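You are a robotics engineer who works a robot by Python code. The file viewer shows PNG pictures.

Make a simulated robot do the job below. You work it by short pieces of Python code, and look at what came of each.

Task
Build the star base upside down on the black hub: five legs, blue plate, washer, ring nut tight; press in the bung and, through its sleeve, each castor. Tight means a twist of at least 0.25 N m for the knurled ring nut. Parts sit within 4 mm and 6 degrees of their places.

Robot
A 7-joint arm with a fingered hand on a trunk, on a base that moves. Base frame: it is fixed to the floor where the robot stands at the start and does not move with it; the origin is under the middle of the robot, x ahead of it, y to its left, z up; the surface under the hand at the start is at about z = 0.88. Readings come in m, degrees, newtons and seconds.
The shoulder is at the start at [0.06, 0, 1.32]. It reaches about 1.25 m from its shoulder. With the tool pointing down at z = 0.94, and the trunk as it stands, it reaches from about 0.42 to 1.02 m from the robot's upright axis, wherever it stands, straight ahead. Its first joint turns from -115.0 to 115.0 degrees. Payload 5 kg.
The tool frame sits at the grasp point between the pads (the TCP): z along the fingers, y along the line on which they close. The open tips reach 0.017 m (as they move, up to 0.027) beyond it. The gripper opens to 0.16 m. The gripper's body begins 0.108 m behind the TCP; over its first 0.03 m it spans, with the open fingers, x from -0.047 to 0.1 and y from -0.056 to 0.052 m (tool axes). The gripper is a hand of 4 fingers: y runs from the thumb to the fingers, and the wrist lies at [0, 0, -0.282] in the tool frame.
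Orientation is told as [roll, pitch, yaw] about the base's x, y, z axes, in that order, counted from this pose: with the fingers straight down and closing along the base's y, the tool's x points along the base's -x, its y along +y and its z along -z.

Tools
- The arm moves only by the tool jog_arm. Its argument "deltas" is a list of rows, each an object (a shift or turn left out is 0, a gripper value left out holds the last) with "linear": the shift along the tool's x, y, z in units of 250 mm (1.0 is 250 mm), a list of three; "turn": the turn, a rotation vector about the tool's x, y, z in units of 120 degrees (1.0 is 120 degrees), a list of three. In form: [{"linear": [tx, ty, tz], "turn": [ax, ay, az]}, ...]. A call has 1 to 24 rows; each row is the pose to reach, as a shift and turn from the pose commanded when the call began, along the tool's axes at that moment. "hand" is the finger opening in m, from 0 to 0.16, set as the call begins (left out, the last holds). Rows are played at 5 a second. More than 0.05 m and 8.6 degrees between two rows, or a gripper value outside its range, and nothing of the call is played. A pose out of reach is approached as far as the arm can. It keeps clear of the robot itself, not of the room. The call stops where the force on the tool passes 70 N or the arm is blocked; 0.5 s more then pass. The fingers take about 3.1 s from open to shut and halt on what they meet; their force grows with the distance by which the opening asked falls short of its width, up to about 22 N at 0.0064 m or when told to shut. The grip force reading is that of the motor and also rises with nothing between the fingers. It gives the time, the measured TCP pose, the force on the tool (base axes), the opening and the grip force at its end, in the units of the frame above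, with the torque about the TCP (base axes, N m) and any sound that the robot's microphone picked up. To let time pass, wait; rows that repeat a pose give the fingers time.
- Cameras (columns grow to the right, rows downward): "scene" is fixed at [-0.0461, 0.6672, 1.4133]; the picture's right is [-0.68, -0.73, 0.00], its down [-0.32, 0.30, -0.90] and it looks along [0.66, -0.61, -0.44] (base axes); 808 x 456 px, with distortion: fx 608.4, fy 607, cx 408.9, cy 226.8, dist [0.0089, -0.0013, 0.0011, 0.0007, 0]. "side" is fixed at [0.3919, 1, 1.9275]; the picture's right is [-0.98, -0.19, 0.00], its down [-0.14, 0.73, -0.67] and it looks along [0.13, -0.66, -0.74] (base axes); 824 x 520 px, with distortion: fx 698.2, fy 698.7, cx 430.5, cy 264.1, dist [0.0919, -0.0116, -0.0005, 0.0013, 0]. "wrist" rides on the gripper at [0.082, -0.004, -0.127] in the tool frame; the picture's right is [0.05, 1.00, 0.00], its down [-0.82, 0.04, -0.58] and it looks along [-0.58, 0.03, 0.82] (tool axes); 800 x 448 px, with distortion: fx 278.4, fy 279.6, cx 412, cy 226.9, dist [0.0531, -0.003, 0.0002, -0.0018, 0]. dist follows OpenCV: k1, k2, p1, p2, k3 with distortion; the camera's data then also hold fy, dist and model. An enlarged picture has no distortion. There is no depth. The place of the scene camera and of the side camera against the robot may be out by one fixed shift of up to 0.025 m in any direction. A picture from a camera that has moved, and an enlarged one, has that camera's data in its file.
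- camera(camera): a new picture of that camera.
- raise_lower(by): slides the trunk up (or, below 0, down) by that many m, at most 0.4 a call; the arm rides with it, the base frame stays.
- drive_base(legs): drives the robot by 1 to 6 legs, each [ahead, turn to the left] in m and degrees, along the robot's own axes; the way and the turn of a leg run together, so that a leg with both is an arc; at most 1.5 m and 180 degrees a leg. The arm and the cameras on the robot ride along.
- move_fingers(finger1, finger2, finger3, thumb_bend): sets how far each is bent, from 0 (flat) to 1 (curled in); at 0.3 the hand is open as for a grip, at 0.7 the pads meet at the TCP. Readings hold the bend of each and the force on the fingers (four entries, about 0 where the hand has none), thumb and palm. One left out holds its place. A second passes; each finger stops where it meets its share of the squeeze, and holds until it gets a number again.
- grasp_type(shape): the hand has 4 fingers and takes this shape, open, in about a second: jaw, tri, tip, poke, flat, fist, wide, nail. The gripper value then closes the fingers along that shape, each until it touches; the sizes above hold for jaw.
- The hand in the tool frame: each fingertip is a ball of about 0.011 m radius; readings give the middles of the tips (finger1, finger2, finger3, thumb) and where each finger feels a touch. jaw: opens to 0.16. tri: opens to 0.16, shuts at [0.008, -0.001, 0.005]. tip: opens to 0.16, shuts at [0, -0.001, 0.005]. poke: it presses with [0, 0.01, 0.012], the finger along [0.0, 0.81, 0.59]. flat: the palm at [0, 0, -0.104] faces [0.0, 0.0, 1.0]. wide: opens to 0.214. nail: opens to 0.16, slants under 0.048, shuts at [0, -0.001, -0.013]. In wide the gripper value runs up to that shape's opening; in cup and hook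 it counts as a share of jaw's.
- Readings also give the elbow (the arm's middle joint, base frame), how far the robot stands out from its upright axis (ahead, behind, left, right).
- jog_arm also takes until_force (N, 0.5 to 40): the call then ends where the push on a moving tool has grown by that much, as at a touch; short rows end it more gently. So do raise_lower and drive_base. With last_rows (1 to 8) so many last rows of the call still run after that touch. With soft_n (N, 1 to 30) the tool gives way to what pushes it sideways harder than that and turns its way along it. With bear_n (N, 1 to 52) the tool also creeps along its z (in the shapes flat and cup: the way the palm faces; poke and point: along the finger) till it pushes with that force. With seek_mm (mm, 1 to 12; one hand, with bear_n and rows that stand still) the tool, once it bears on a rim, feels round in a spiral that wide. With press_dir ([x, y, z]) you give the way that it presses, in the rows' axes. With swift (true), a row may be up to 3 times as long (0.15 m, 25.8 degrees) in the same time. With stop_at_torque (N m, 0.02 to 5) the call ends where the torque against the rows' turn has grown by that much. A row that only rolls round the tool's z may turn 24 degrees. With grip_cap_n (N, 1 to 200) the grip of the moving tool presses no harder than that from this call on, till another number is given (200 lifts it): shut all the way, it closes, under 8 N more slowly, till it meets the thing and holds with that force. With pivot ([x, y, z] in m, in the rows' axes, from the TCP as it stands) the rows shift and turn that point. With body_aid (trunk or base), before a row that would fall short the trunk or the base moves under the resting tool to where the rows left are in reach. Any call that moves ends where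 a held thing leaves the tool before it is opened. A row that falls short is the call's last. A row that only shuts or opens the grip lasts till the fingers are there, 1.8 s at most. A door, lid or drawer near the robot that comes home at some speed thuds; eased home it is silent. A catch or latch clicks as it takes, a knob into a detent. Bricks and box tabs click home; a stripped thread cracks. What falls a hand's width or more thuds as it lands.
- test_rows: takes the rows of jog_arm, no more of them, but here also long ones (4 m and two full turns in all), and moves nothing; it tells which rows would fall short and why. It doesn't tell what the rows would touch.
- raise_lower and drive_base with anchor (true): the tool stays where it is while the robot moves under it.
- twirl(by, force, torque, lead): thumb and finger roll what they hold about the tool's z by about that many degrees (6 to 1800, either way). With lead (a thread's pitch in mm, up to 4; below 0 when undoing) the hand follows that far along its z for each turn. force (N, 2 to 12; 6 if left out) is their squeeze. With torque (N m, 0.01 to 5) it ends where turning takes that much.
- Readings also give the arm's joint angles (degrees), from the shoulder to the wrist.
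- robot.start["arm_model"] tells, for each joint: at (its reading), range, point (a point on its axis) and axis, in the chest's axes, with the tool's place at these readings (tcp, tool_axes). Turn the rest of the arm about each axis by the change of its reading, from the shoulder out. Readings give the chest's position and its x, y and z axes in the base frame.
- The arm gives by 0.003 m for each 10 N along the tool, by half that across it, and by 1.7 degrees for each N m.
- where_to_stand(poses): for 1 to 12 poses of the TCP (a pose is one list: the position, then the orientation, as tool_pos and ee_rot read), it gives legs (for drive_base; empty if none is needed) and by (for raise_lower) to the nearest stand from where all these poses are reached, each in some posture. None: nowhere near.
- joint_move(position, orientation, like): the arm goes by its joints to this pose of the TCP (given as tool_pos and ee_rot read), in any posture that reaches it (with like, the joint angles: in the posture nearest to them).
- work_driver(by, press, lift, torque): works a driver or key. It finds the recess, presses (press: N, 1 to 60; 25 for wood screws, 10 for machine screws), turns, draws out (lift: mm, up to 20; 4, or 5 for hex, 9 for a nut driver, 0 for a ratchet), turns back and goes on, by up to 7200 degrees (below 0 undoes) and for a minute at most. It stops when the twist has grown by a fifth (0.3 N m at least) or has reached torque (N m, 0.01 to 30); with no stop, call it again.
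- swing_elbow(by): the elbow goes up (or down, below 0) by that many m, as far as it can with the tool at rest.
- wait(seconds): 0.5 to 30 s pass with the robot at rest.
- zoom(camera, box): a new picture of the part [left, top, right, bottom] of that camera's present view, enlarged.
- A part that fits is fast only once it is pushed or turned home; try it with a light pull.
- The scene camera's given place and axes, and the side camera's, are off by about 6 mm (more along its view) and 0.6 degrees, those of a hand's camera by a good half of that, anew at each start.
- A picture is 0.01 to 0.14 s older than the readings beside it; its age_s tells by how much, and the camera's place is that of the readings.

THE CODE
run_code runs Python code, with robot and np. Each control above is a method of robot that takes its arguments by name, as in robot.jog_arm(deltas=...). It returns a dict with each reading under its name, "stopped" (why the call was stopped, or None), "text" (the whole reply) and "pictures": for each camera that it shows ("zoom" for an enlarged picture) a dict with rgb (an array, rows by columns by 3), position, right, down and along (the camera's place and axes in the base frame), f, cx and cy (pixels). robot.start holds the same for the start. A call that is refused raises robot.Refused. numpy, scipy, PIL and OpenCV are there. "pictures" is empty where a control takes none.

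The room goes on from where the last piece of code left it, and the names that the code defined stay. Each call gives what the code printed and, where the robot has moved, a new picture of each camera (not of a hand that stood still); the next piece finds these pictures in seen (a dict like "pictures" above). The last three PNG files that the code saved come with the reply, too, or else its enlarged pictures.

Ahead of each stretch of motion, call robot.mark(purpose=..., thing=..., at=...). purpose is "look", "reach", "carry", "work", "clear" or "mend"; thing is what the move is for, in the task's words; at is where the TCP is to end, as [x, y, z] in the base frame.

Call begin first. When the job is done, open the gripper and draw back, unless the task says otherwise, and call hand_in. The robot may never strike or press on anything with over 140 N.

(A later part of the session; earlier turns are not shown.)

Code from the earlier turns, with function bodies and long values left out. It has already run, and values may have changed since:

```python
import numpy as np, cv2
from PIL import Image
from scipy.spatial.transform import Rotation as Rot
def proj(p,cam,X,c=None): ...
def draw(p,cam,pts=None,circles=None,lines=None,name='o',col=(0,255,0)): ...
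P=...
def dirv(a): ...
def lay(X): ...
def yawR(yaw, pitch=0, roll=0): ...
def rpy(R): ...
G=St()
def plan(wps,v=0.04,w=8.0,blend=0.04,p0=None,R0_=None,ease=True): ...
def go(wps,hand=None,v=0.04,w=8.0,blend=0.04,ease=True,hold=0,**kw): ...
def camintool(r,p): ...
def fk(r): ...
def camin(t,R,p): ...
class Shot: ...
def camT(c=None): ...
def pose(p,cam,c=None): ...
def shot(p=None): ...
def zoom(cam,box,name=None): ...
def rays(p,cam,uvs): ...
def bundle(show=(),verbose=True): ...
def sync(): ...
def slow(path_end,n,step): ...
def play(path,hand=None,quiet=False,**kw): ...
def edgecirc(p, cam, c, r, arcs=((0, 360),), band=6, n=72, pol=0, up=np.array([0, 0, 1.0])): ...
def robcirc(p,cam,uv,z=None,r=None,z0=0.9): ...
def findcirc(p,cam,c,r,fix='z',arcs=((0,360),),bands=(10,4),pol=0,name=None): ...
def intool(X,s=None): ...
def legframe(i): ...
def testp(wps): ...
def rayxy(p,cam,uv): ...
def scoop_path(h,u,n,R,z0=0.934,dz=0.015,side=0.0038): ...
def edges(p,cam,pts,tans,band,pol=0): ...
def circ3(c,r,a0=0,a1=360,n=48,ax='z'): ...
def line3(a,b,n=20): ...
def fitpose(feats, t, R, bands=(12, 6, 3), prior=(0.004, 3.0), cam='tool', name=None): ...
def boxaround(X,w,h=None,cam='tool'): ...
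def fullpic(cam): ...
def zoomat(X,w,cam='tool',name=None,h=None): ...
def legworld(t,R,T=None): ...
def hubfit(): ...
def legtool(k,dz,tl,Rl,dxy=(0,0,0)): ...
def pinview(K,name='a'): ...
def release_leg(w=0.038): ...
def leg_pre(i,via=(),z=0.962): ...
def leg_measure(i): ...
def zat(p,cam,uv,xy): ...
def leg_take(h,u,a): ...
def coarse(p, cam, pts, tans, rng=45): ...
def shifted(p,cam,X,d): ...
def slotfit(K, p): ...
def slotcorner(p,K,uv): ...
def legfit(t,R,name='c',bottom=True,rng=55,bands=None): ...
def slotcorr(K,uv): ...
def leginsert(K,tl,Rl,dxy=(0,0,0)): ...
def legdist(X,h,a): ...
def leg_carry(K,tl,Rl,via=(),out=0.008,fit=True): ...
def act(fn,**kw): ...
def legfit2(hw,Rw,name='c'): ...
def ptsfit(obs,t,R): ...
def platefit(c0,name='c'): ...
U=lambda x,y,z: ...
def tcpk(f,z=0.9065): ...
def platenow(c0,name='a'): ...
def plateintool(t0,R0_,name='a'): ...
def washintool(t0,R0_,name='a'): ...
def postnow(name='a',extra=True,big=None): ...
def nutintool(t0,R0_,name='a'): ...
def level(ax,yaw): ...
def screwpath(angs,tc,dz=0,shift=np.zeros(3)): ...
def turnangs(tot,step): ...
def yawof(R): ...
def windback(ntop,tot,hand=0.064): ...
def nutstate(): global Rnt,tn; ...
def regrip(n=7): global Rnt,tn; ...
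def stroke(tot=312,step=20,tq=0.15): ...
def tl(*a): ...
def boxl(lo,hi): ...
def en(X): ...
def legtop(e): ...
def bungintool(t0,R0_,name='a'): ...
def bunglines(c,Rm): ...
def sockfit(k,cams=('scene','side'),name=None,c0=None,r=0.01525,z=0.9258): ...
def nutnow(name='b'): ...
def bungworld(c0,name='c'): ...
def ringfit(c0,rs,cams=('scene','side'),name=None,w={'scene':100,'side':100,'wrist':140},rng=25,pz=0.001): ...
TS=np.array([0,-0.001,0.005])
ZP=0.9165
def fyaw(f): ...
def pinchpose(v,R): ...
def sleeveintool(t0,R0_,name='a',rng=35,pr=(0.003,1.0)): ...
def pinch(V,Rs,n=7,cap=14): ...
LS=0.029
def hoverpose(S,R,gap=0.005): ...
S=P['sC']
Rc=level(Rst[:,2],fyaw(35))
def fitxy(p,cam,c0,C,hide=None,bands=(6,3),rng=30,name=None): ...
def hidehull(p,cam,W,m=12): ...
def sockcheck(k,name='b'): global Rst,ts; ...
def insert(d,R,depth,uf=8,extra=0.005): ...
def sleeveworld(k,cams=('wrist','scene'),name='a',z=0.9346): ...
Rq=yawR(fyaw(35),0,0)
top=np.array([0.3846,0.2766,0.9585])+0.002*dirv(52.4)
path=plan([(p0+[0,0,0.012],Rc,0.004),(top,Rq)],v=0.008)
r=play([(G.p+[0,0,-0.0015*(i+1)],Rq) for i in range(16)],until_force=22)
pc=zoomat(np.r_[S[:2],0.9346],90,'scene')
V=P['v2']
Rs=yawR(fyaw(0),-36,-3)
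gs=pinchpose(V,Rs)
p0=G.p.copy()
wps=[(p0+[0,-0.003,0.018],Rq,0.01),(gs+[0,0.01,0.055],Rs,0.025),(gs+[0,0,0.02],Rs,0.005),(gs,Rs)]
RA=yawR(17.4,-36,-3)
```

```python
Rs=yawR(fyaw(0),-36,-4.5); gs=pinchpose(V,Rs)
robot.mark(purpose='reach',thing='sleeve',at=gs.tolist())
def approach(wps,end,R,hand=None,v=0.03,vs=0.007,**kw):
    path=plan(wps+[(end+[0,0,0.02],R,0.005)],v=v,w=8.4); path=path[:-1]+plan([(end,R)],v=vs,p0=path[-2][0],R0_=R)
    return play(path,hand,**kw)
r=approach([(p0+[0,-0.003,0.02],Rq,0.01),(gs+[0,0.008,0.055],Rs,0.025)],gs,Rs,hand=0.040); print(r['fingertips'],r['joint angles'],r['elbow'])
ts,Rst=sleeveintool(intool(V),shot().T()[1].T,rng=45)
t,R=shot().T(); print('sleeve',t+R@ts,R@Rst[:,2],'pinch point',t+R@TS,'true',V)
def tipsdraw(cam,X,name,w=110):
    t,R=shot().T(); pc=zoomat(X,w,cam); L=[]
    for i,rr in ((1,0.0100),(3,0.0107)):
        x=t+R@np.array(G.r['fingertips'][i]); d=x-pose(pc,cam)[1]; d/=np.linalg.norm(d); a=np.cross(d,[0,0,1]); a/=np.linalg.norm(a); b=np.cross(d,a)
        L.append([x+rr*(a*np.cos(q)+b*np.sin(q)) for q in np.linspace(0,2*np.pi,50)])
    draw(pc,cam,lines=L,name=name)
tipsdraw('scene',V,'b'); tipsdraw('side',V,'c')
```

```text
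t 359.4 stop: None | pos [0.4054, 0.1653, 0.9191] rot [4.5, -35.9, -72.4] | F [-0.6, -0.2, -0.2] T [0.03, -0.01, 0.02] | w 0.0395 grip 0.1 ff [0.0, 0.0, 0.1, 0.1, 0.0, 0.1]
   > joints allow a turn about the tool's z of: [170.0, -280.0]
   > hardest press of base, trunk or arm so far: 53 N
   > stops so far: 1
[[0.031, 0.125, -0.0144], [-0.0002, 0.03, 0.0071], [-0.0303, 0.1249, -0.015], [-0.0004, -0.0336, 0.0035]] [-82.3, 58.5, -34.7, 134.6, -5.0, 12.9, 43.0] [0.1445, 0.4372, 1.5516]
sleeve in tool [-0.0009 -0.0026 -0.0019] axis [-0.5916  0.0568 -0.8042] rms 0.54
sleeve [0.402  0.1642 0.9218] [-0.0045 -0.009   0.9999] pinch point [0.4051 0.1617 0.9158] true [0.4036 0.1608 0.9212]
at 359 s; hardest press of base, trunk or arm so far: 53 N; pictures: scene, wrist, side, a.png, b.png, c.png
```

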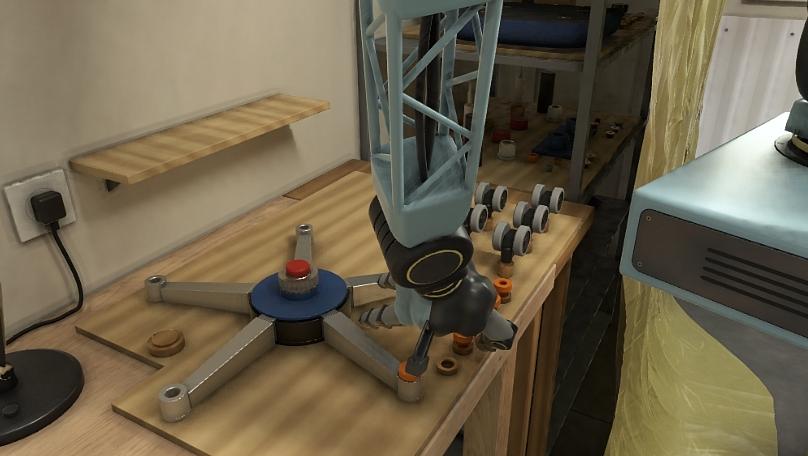

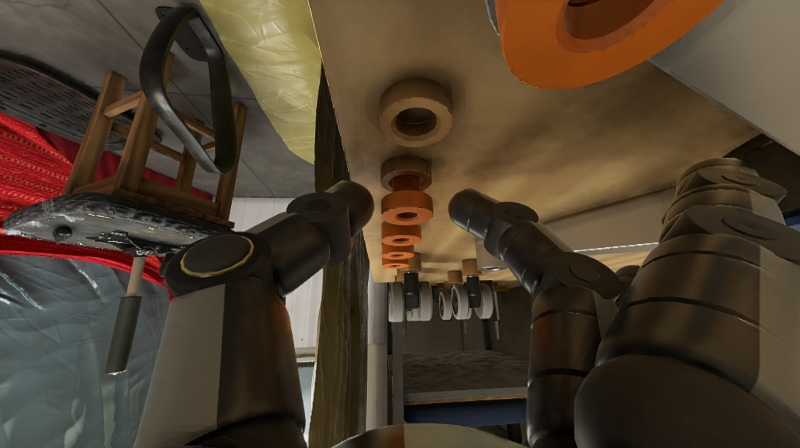

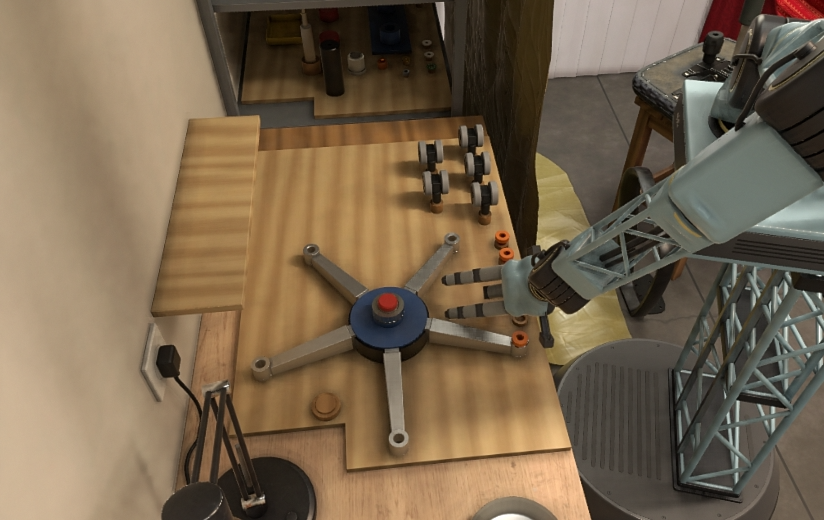

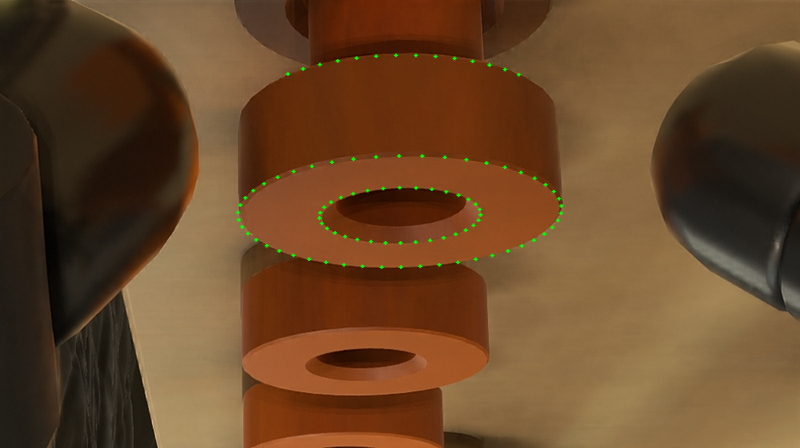

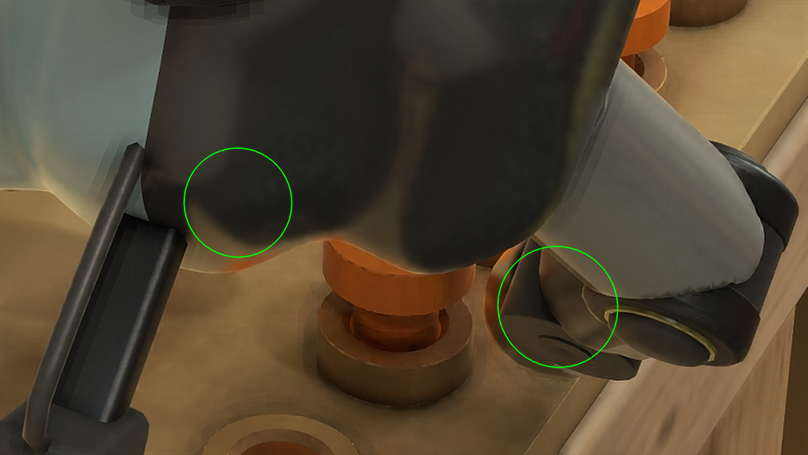

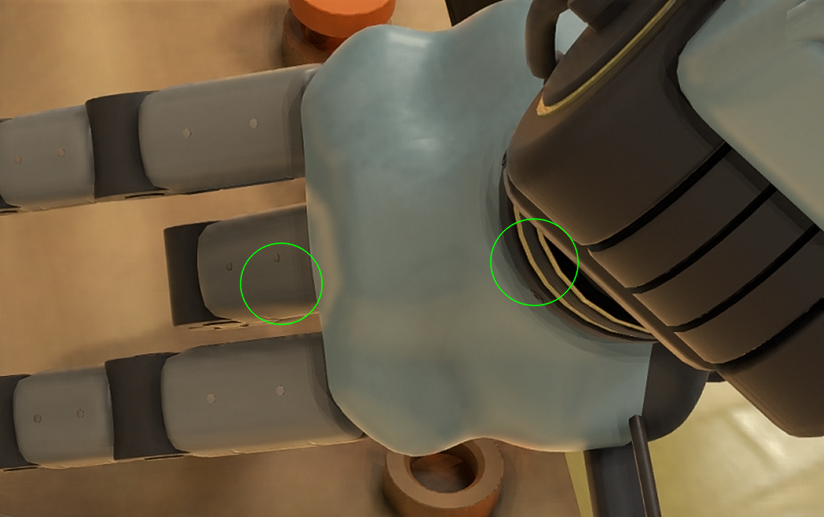

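```python
def handfix(items,name='b',bands=(14,8,4,3),c0=np.zeros(3)):
    F=[]
    for c,rs,w in items:
        p=zoomat(c,w,'wrist')
        for r_,dz in rs: F.append((p,circ3(c+[0,0,dz]-items[0][0],r_,n=40),'wrist'))
    t,R,rms=fitpose(F,items[0][0]+c0,np.eye(3),bands=bands,prior=[0.003,0.003,0.003,0.1,0.1,0.1],cam='wrist',name=name)
    print('seen-true mm',np.round((t-items[0][0])*1000,1),np.round(np.degrees(Rot.from_matrix(R).as_rotvec()),2),'rms %.2f'%rms); return t-items[0][0]
H1=np.r_[P['v1'][:2],0.9008]; SC=np.array([0.3846,0.2764,0.9355])
sl_=[(0.0137,0),(0.00685,0)]
dd=handfix([(V,sl_,200),(H1,[(0.0139,0)],200),(P['v3'],sl_,200),(SC,[(0.0137,0),(0.00685,0)],420)],c0=np.array([-0.0013,0.002,0.0003]),bands=(8,5,3))
```

```text
seen-true mm [-0.3  0.6 -0.5] [-0.03  0.34 -0.1 ] rms 0.22
at 359 s; hardest press of base, trunk or arm so far: 53 N; pictures: b.png
```

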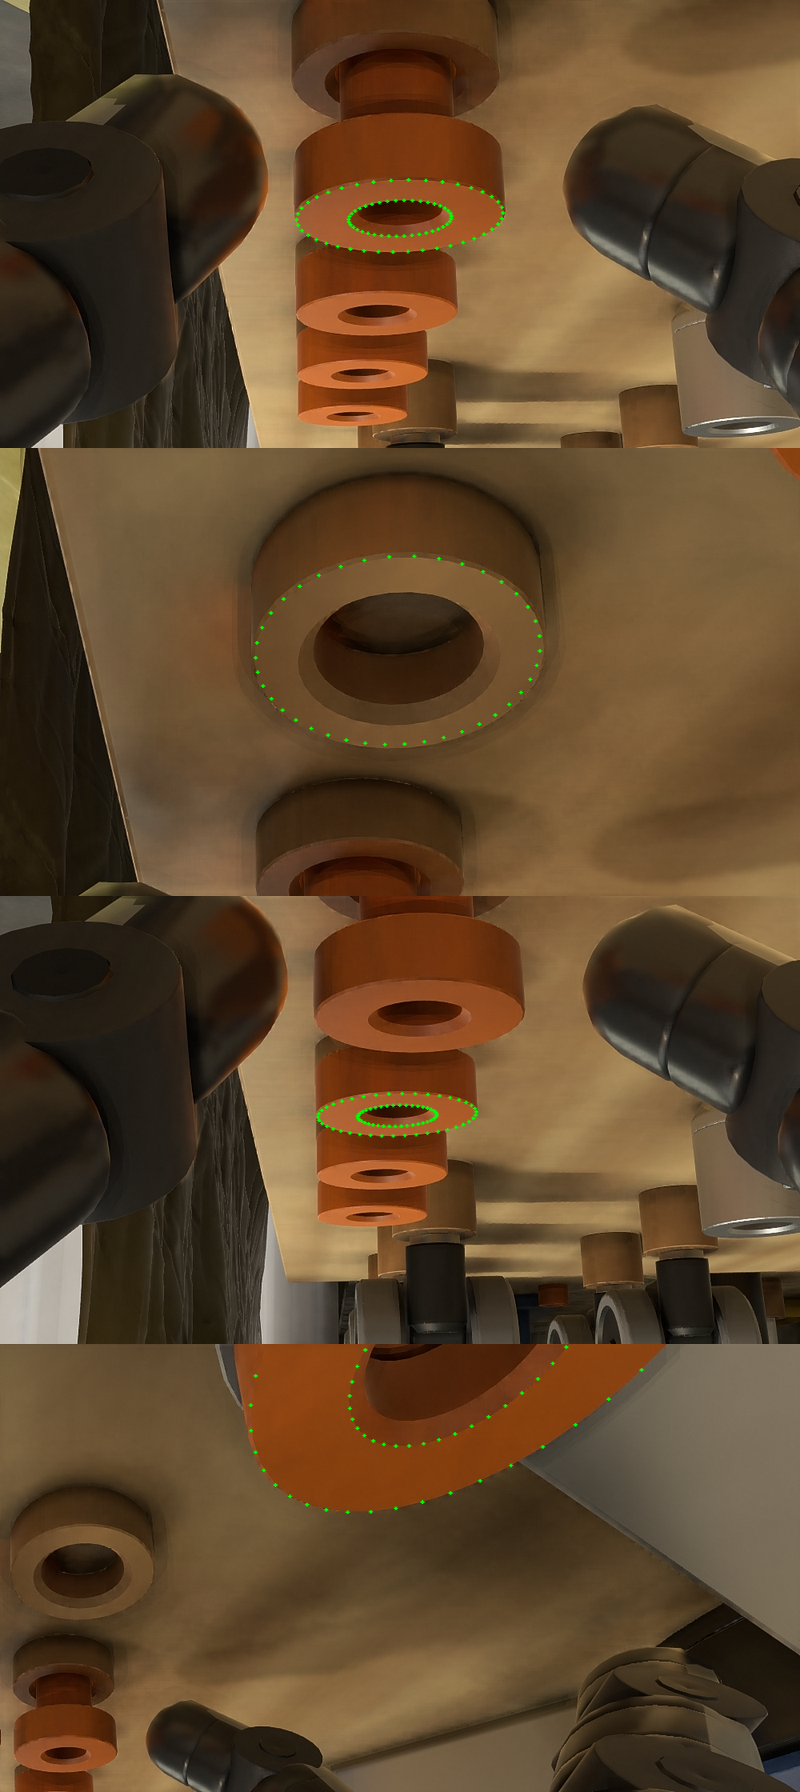

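```python
t,R=shot().T(); Vs=V+dd; d=Vs+[0,0,ZP-0.9212]-(t+R@TS); print(d)
sync(); G.R=Rs
r=play([(G.p+d*0.6,Rs)]+[(G.p+d,Rs)]*6,hand=0.008,grip_cap_n=10); print(r['fingertips'],r.get('touch'))
dd=handfix([(P['v3'],sl_,200),(H1,[(0.0139,0)],200),(SC,sl_,420)],c0=dd,bands=(12,8,5,3))
t,R=shot().T(); print('expected',intool(V+dd))
ts,Rst=sleeveintool(intool(V+dd),R.T,rng=45); print(R@Rst[:,2])
```

```text
[-0.0018 -0.0003  0.0002]
t 361.3 stop: None | pos [0.4022, 0.165, 0.9196] rot [4.6, -35.9, -72.3] | F [0.1, -0.1, 0.1] T [0.0, 0.0, -0.01] | w 0.0228 grip 10.7 ff [0.0, 8.7, 0.1, 0.0, 8.7, 0.0]
   > mean force: [-0.04, 0.03, 0.1]
   > touch: [-, [0.0014, 0.0129, 0.0053], -, [0.0024, -0.0154, 0.0034]]
   > joints allow a turn about the tool's z of: [170.0, -280.0]
   > hardest press of base, trunk or arm so far: 53 N
   > stops so far: 1
[[0.0298, 0.102, 0.0012], [0.0003, 0.0213, 0.0055], [-0.0295, 0.1013, 0.0014], [-0.0001, -0.0255, 0.0037]] [None, [0.0014, 0.0129, 0.0053], None, [0.0024, -0.0154, 0.0034]]
seen-true mm [-0.6  1.2 -0.3] [-0.07  0.5   0.01] rms 0.33
expected [-0.0023 -0.0006  0.0006]
sleeve in tool [-0.0018 -0.0008 -0.0004] axis [-0.5855  0.0454 -0.8094] rms 0.21
[-0.0192 -0.0057  0.9998]
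at 361 s; hardest press of base, trunk or arm so far: 53 N; pictures: scene, wrist, side, b.png, a.png
```

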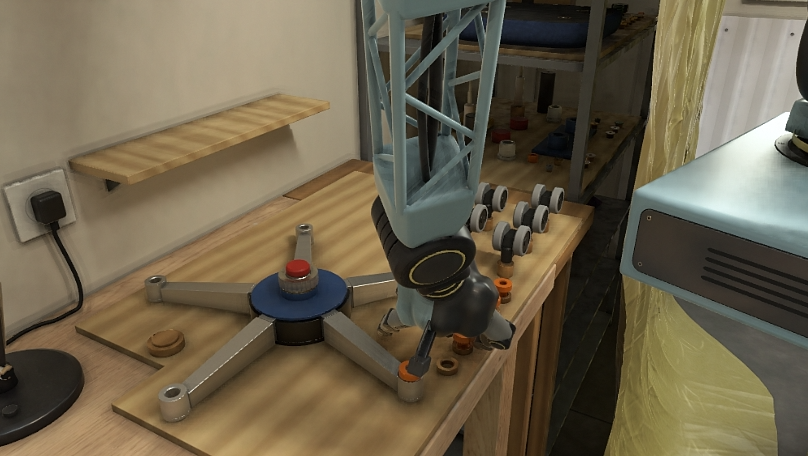

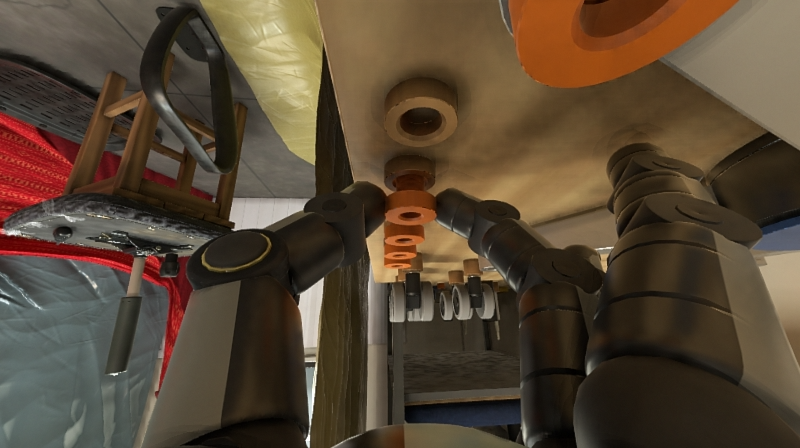

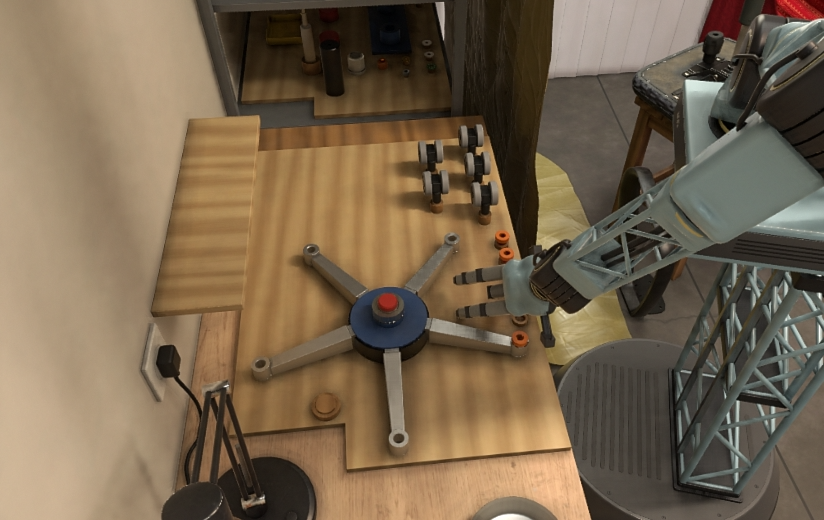

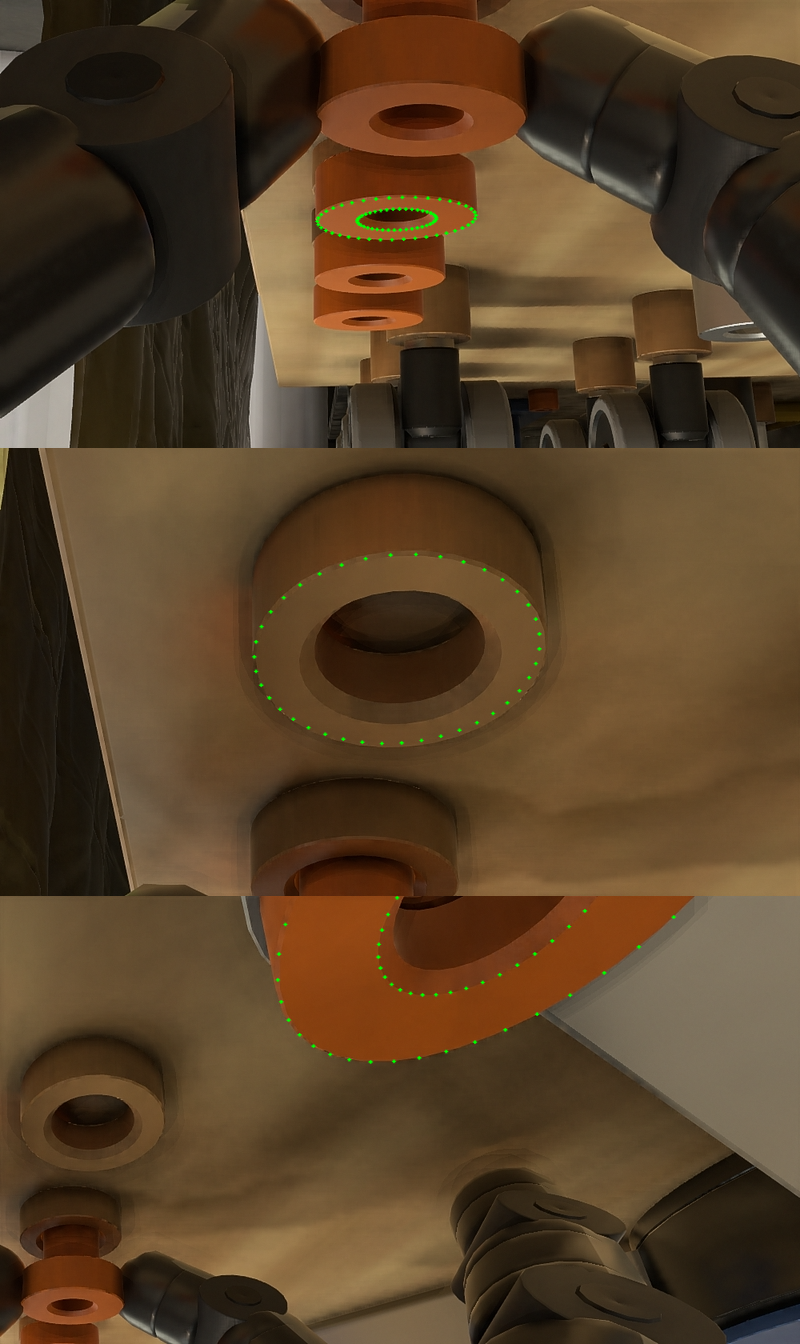

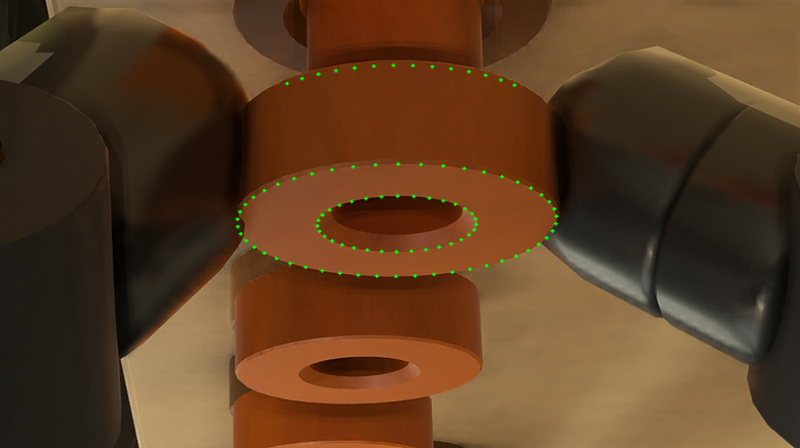

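```python
S=np.r_[P['sA'][:2],0.926]; ax=Rst[:,2].copy(); RA=level(ax,17.4); end=hoverpose(S,RA,0.006); print(rpy(RA),lay(end))
robot.mark(purpose='carry',thing='sleeve',at=(end-[0,0,0.025]).tolist())
sync(); G.R=Rs; p0=G.p.copy()
wps=[(p0+[0,0,0.016],Rs,0.006),(U(0.455,0.045,1.025),level(ax,-62),0.045),(U(0.74,0.145,1.025),level(ax,5),0.06),(end+[-0.004,-0.001,0.022],RA,0.015),(end,RA)]
r=go(wps,v=0.03,w=8.4); print(r['fingertips'],r['joint angles'],r['elbow'])
d=sockcheck('A')
```

```text
[  3.213  -35.8399  16.3607] [0.8895 0.1508 0.9597]
t 366.2 stop: None | pos [0.8015, 0.4115, 0.9611] rot [3.0, -36.0, 16.7] | F [-0.5, -0.4, 0.5] T [0.0, -0.02, -0.01] | w 0.0224 grip 9.5 ff [0.0, 8.5, 0.0, 0.0, 8.6, 0.1]
   > touch: [-, [0.0015, 0.0125, 0.0049], -, [0.0022, -0.0148, 0.0034]]
   > joints allow a turn about the tool's z of: [360.0, -180.0]
   > hardest press of base, trunk or arm so far: 53 N
   > stops so far: 1
[[0.0301, 0.095, 0.0035], [0.0003, 0.0213, 0.0055], [-0.0297, 0.0952, 0.004], [-0.0001, -0.0255, 0.0037]] [-59.1, 63.4, -40.0, 97.8, -60.5, -21.9, 6.8] [0.3239, 0.3807, 1.5106]
sleeve in tool [-0.0017 -0.0007 -0.0004] axis [-0.5858  0.044  -0.8093] rms 0.18
socket seen [0.8071 0.4091 0.926 ] rms 0.77 bottom [0.8035 0.4106 0.9339] axis [-0.0023  0.0009  1.    ] offset mm [ 3.6 -1.6 -7.9]
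at 366 s; hardest press of base, trunk or arm so far: 53 N; pictures: scene, wrist, side, a.png, b.png, c.png
```

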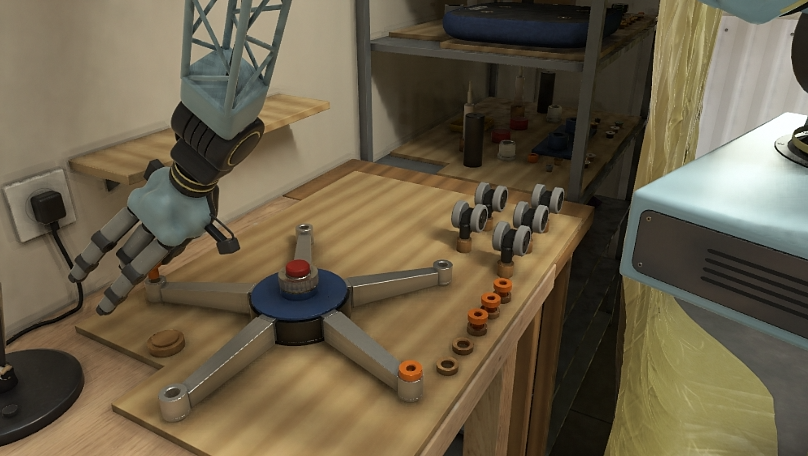

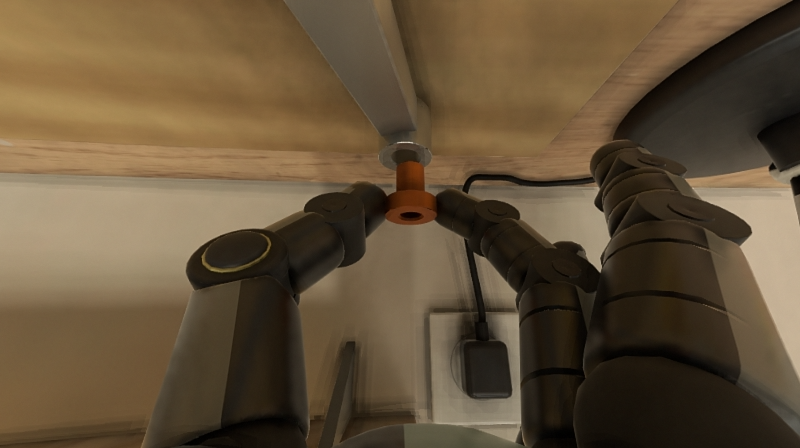

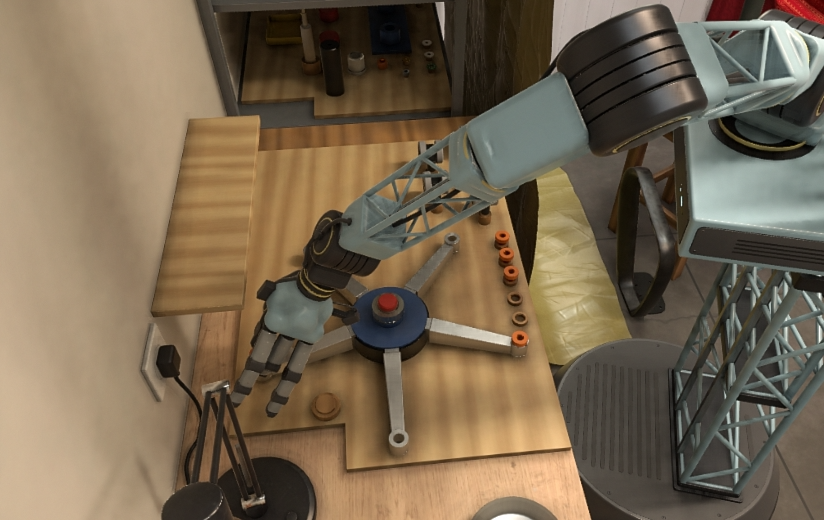

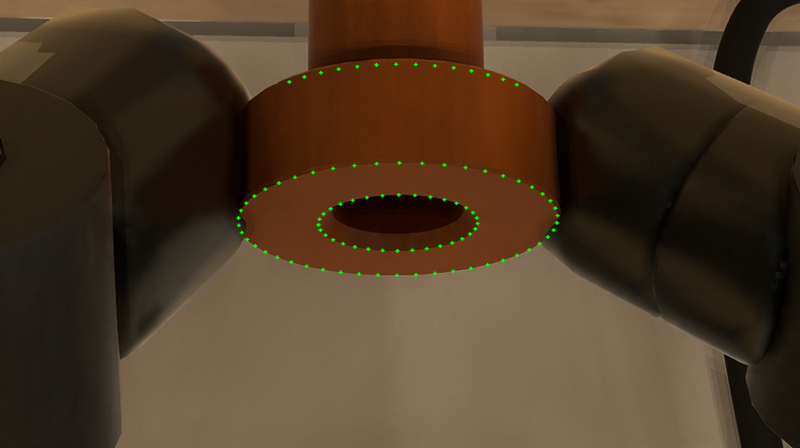

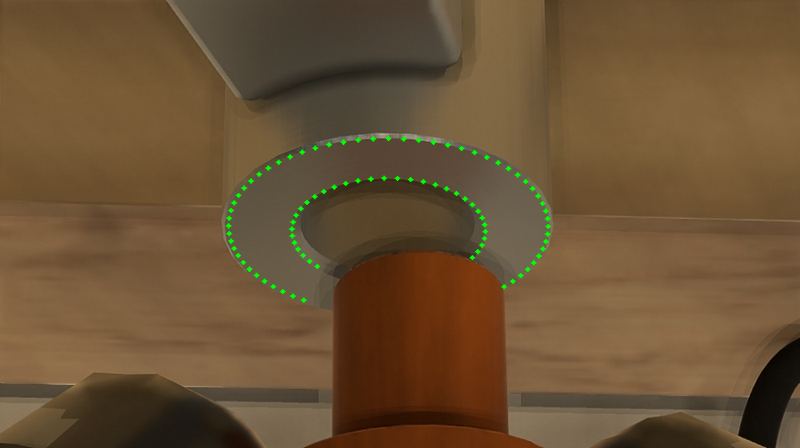

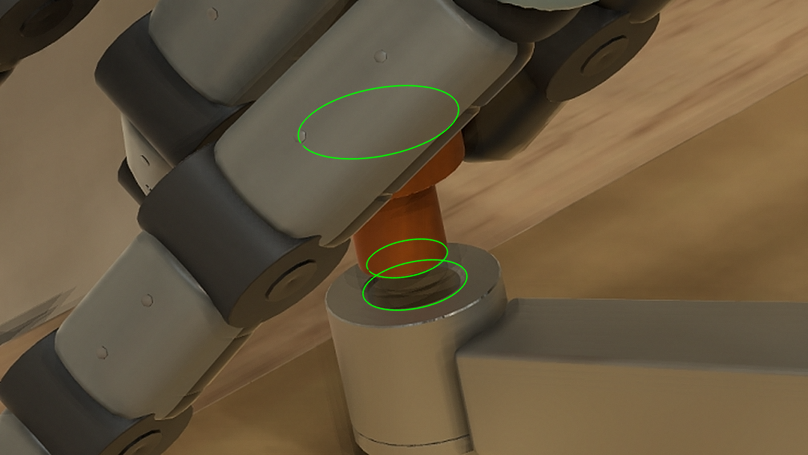

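```python
t,R=shot().T(); bot=t+R@(ts-Rst[:,2]*LS); cseen=bot+d
pw=fullpic('wrist'); o=pose(pw,'wrist')[1]; u_=(cseen-o)/np.linalg.norm(cseen-o)
pc=zoomat(S+[0,0,0.012],100,'scene')
for s in np.arange(-0.003,0.0011,0.001):
    b=bot+(S-(cseen+s*u_)); print(round(s*1000,1),proj(pc,'scene',b)[0],np.round((S-b)*1000,1))
ss=np.linspace(-0.004,0.002,61); s=ss[np.argmin([abs(proj(pc,'scene',bot+(S-(cseen+q*u_)))[0][0]-403.5) for q in ss])]
d2=d+0.8*s*u_; print(s,d2*1000)
r=insert(d2,RA,0.0165,uf=5,extra=0.0); print(r['fingertips'],r.get('touch'))
ts,Rst=sleeveintool(ts,Rst); t,R=shot().T(); print('top',t+R@ts,R@Rst[:,2])
pc=zoomat(S+[0,0,0.004],100,'scene','c'); zoomat(S+[0,0,0.004],130,'wrist','b');
```

```text
-3.0 [398.2684 262.005 ] [ 1.2 -2.4 -6.3]
-2.0 [401.0653 260.6115] [ 2.  -2.1 -6.9]
-1.0 [403.8656 259.2164] [ 2.8 -1.9 -7.4]
0.0 [406.6695 257.8195] [ 3.6 -1.6 -7.9]
1.0 [409.4769 256.4208] [ 4.4 -1.3 -8.4]
-0.0010999999999999998 [ 2.868  -1.821  -7.4526]
t 368.6 stop: None | pos [0.8052, 0.41, 0.9368] rot [3.0, -36.0, 16.7] | F [-0.3, 0.0, 0.0] T [0.01, 0.01, 0.03] | w 0.0224 grip 4.8 ff [0.0, 5.0, 0.0, 0.0, 4.9, 0.0]
   > touch: [-, [0.0014, 0.014, 0.0043], -, [0.0021, -0.0138, 0.0031]]
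   > joints allow a turn about the tool's z of: [360.0, -160.0]
   > hardest press of base, trunk or arm so far: 53 N
   > stops so far: 1
[[0.0296, 0.1018, 0.002], [-0.0005, 0.0221, 0.0063], [-0.0302, 0.1011, 0.0018], [0.0003, -0.0244, 0.0038]] [None, [0.0014, 0.014, 0.0043], None, [0.0021, -0.0138, 0.0031]]
sleeve in tool [-0.0016 -0.     -0.0003] axis [-0.5803  0.069  -0.8115] rms 0.15
top [0.8065 0.4095 0.9389] [-0.0167  0.023   0.9996]
at 369 s; hardest press of base, trunk or arm so far: 53 N; pictures: scene, wrist, side, a.png, c.png, b.png
```

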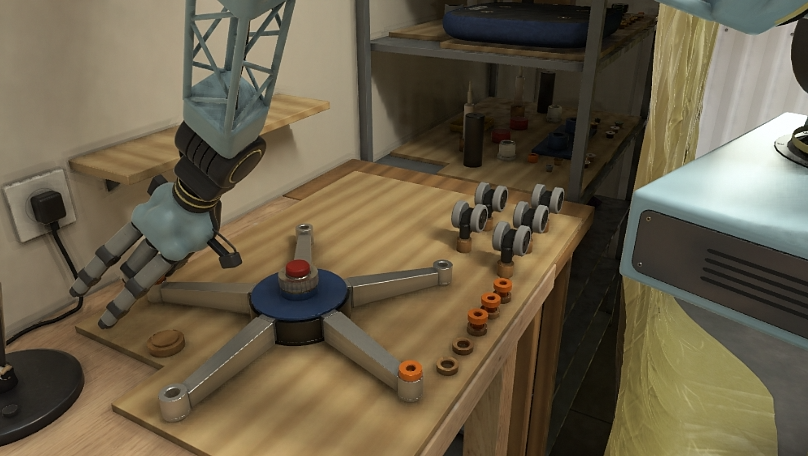

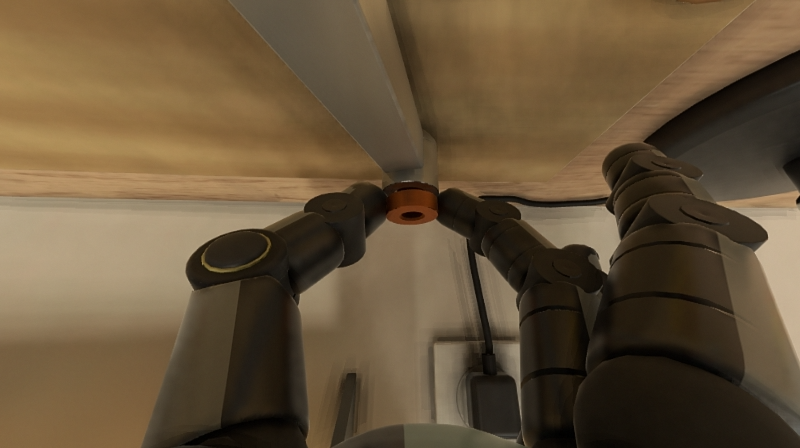

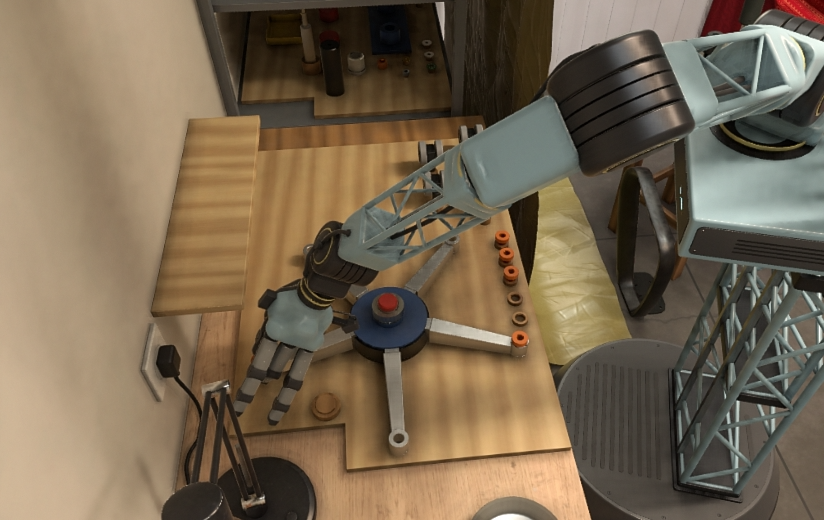

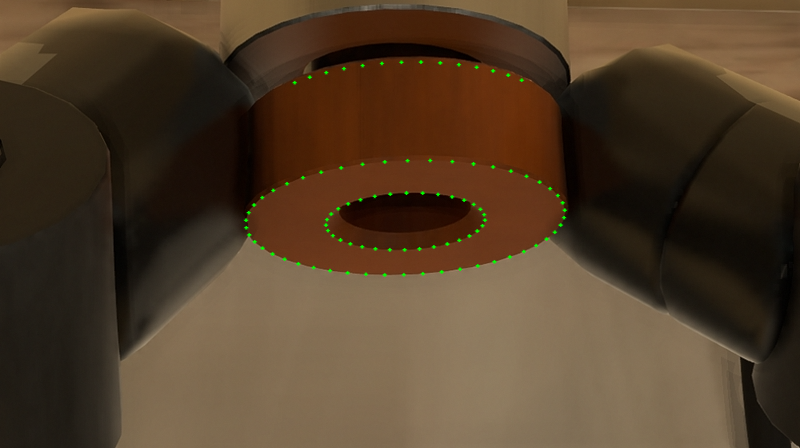

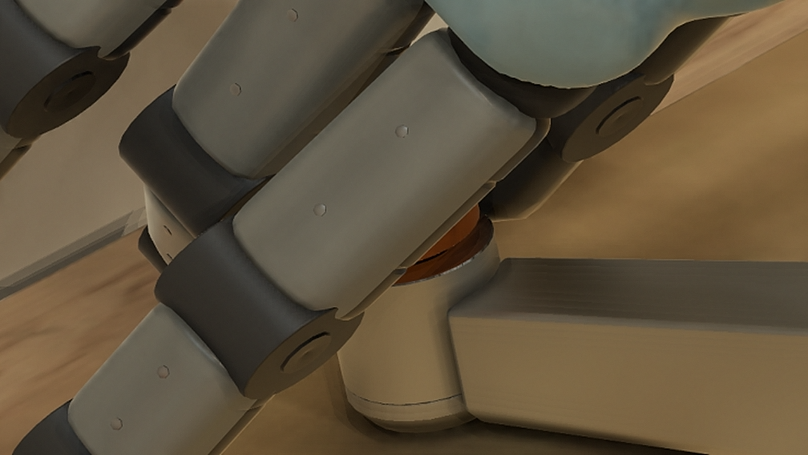

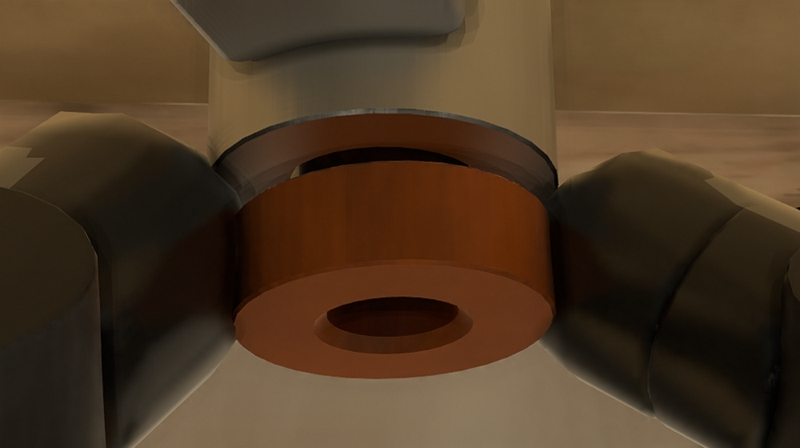

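```python
def release(R,hand=0.040,up=0.003):
    sync(); G.R=R; p0=G.p.copy(); robot.mark(purpose='clear',thing='sleeve',at=(p0+[0,0,0.03]).tolist())
    play([(p0,R),(p0+[0,0,up/3],R),(p0+[0,0,up],R)],hand=hand); return G.p.copy()
p0=release(RA); zoomat(S+[0,0,0.004],130,'wrist','w1')
V=P['v3']; Rs=yawR(fyaw(15),0,-3); gs=pinchpose(V,Rs)
robot.mark(purpose='reach',thing='sleeve',at=gs.tolist())
wps=[(p0+[-0.008,-0.002,0.03],RA,0.015),(U(0.76,0.13,1.015),yawR(8,-27,-3),0.05),(U(0.50,0.0,1.015),yawR(-50,-3,-3),0.05),(gs+[0,0,0.05],Rs,0.02)]
r=approach(wps,gs,Rs,v=0.04); print(r['elbow'])
ts,Rst=pinch(V,Rs,cap=10)
t,R=shot().T(); print(t+R@ts,R@Rst[:,2])
if min(G.r['finger forces'][1],G.r['finger forces'][4])>3 and abs(ts[0])<0.003:
    S=np.r_[P['sB'][:2],0.926]; ax=Rst[:,2].copy(); Rc=level(ax,fyaw(15)); end=hoverpose(S,Rc)
    robot.mark(purpose='carry',thing='sleeve',at=(end-[0,0,0.022]).tolist())
    sync(); G.R=Rs; p0=G.p.copy()
    wps=[(p0+[0,0,0.016],Rs,0.006),(p0+(end-p0)*[0.06,0.06,0]+[0,0,0.066],Rc,0.04),(end+[0,-0.004,0.028],Rc,0.02),(end,Rc)]
    r=go(wps,v=0.03,w=8.4); d=sockcheck('B')
    Image.open('w1.png').save('a.png')
```

```text
t 370.7 stop: None | pos [0.805, 0.4086, 0.939] rot [3.0, -36.0, 16.7] | F [0.9, -0.2, -0.1] T [0.01, 0.0, 0.0] | w 0.0398 grip 0.1 ff [0.0, 0.0, 0.0, 0.0, 0.1, 0.0]
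   > joints allow a turn about the tool's z of: [360.0, -160.0]
   > hardest press of base, trunk or arm so far: 53 N
   > stops so far: 1
t 375.6 stop: None | pos [0.4198, 0.1148, 0.9181] rot [3.1, 0.2, -57.6] | F [-0.4, -0.1, -0.5] T [-0.01, -0.01, 0.01] | w 0.0398 grip 0.0 ff [0.1, 0.0, 0.0, 0.0, 0.1, 0.0]
   > joints allow a turn about the tool's z of: [280.0, -250.0]
   > hardest press of base, trunk or arm so far: 53 N
   > stops so far: 1
[0.3325, 0.3123, 1.6094]
correct [-1.8511  2.0724  2.6302] 0.25533065674052036
t 377.4 stop: None | pos [0.4188, 0.1165, 0.9206] rot [3.1, 0.2, -57.6] | F [0.3, 0.9, 0.3] T [0.0, 0.0, -0.06] | w 0.0225 grip 10.0 ff [0.1, 8.7, 0.0, 0.0, 8.7, 0.0]
   > mean force: [-0.1, -0.09, 0.2]
   > touch: [-, [-0.0007, 0.0134, 0.005], -, [0.0009, -0.0133, 0.0037]]
   > joints allow a turn about the tool's z of: [280.0, -250.0]
   > hardest press of base, trunk or arm so far: 53 N
   > stops so far: 1
[[0.0305, 0.1016, 0.0018], [-0.0002, 0.0207, 0.006], [-0.0294, 0.1012, 0.0023], [0.0003, -0.022, 0.0045]] [None, [-0.0007, 0.0134, 0.005], None, [0.0009, -0.0133, 0.0037]]
sleeve in tool [ 0.0016  0.0002 -0.0014] axis [ 0.0196  0.0868 -0.996 ] rms 0.37
[0.4184 0.1179 0.9224] [0.0185 0.0311 0.9993]
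t 381.4 stop: None | pos [0.5435, 0.4954, 0.962] rot [5.2, 1.2, -57.4] | F [0.1, 0.4, 0.2] T [0.03, 0.0, -0.01] | w 0.0225 grip 10.0 ff [0.1, 8.3, 0.0, 0.0, 8.3, 0.1]
   > touch: [-, [0.0003, 0.0127, 0.0059], -, [0.0006, -0.013, 0.0042]]
   > joints allow a turn about the tool's z of: [30.0, -350.0]
   > hardest press of base, trunk or arm so far: 53 N
   > stops so far: 1
sleeve in tool [ 0.0015  0.0001 -0.0015] axis [ 0.0154  0.0635 -0.9979] rms 0.41
socket seen [0.5476 0.4982 0.926 ] rms 0.42 bottom [0.5446 0.4977 0.9347] axis [-0.0205 -0.0188  0.9996] offset mm [ 3.   0.5 -8.7]
at 381 s; hardest press of base, trunk or arm so far: 53 N; pictures: scene, wrist, side, b.png, c.png, a.png
```

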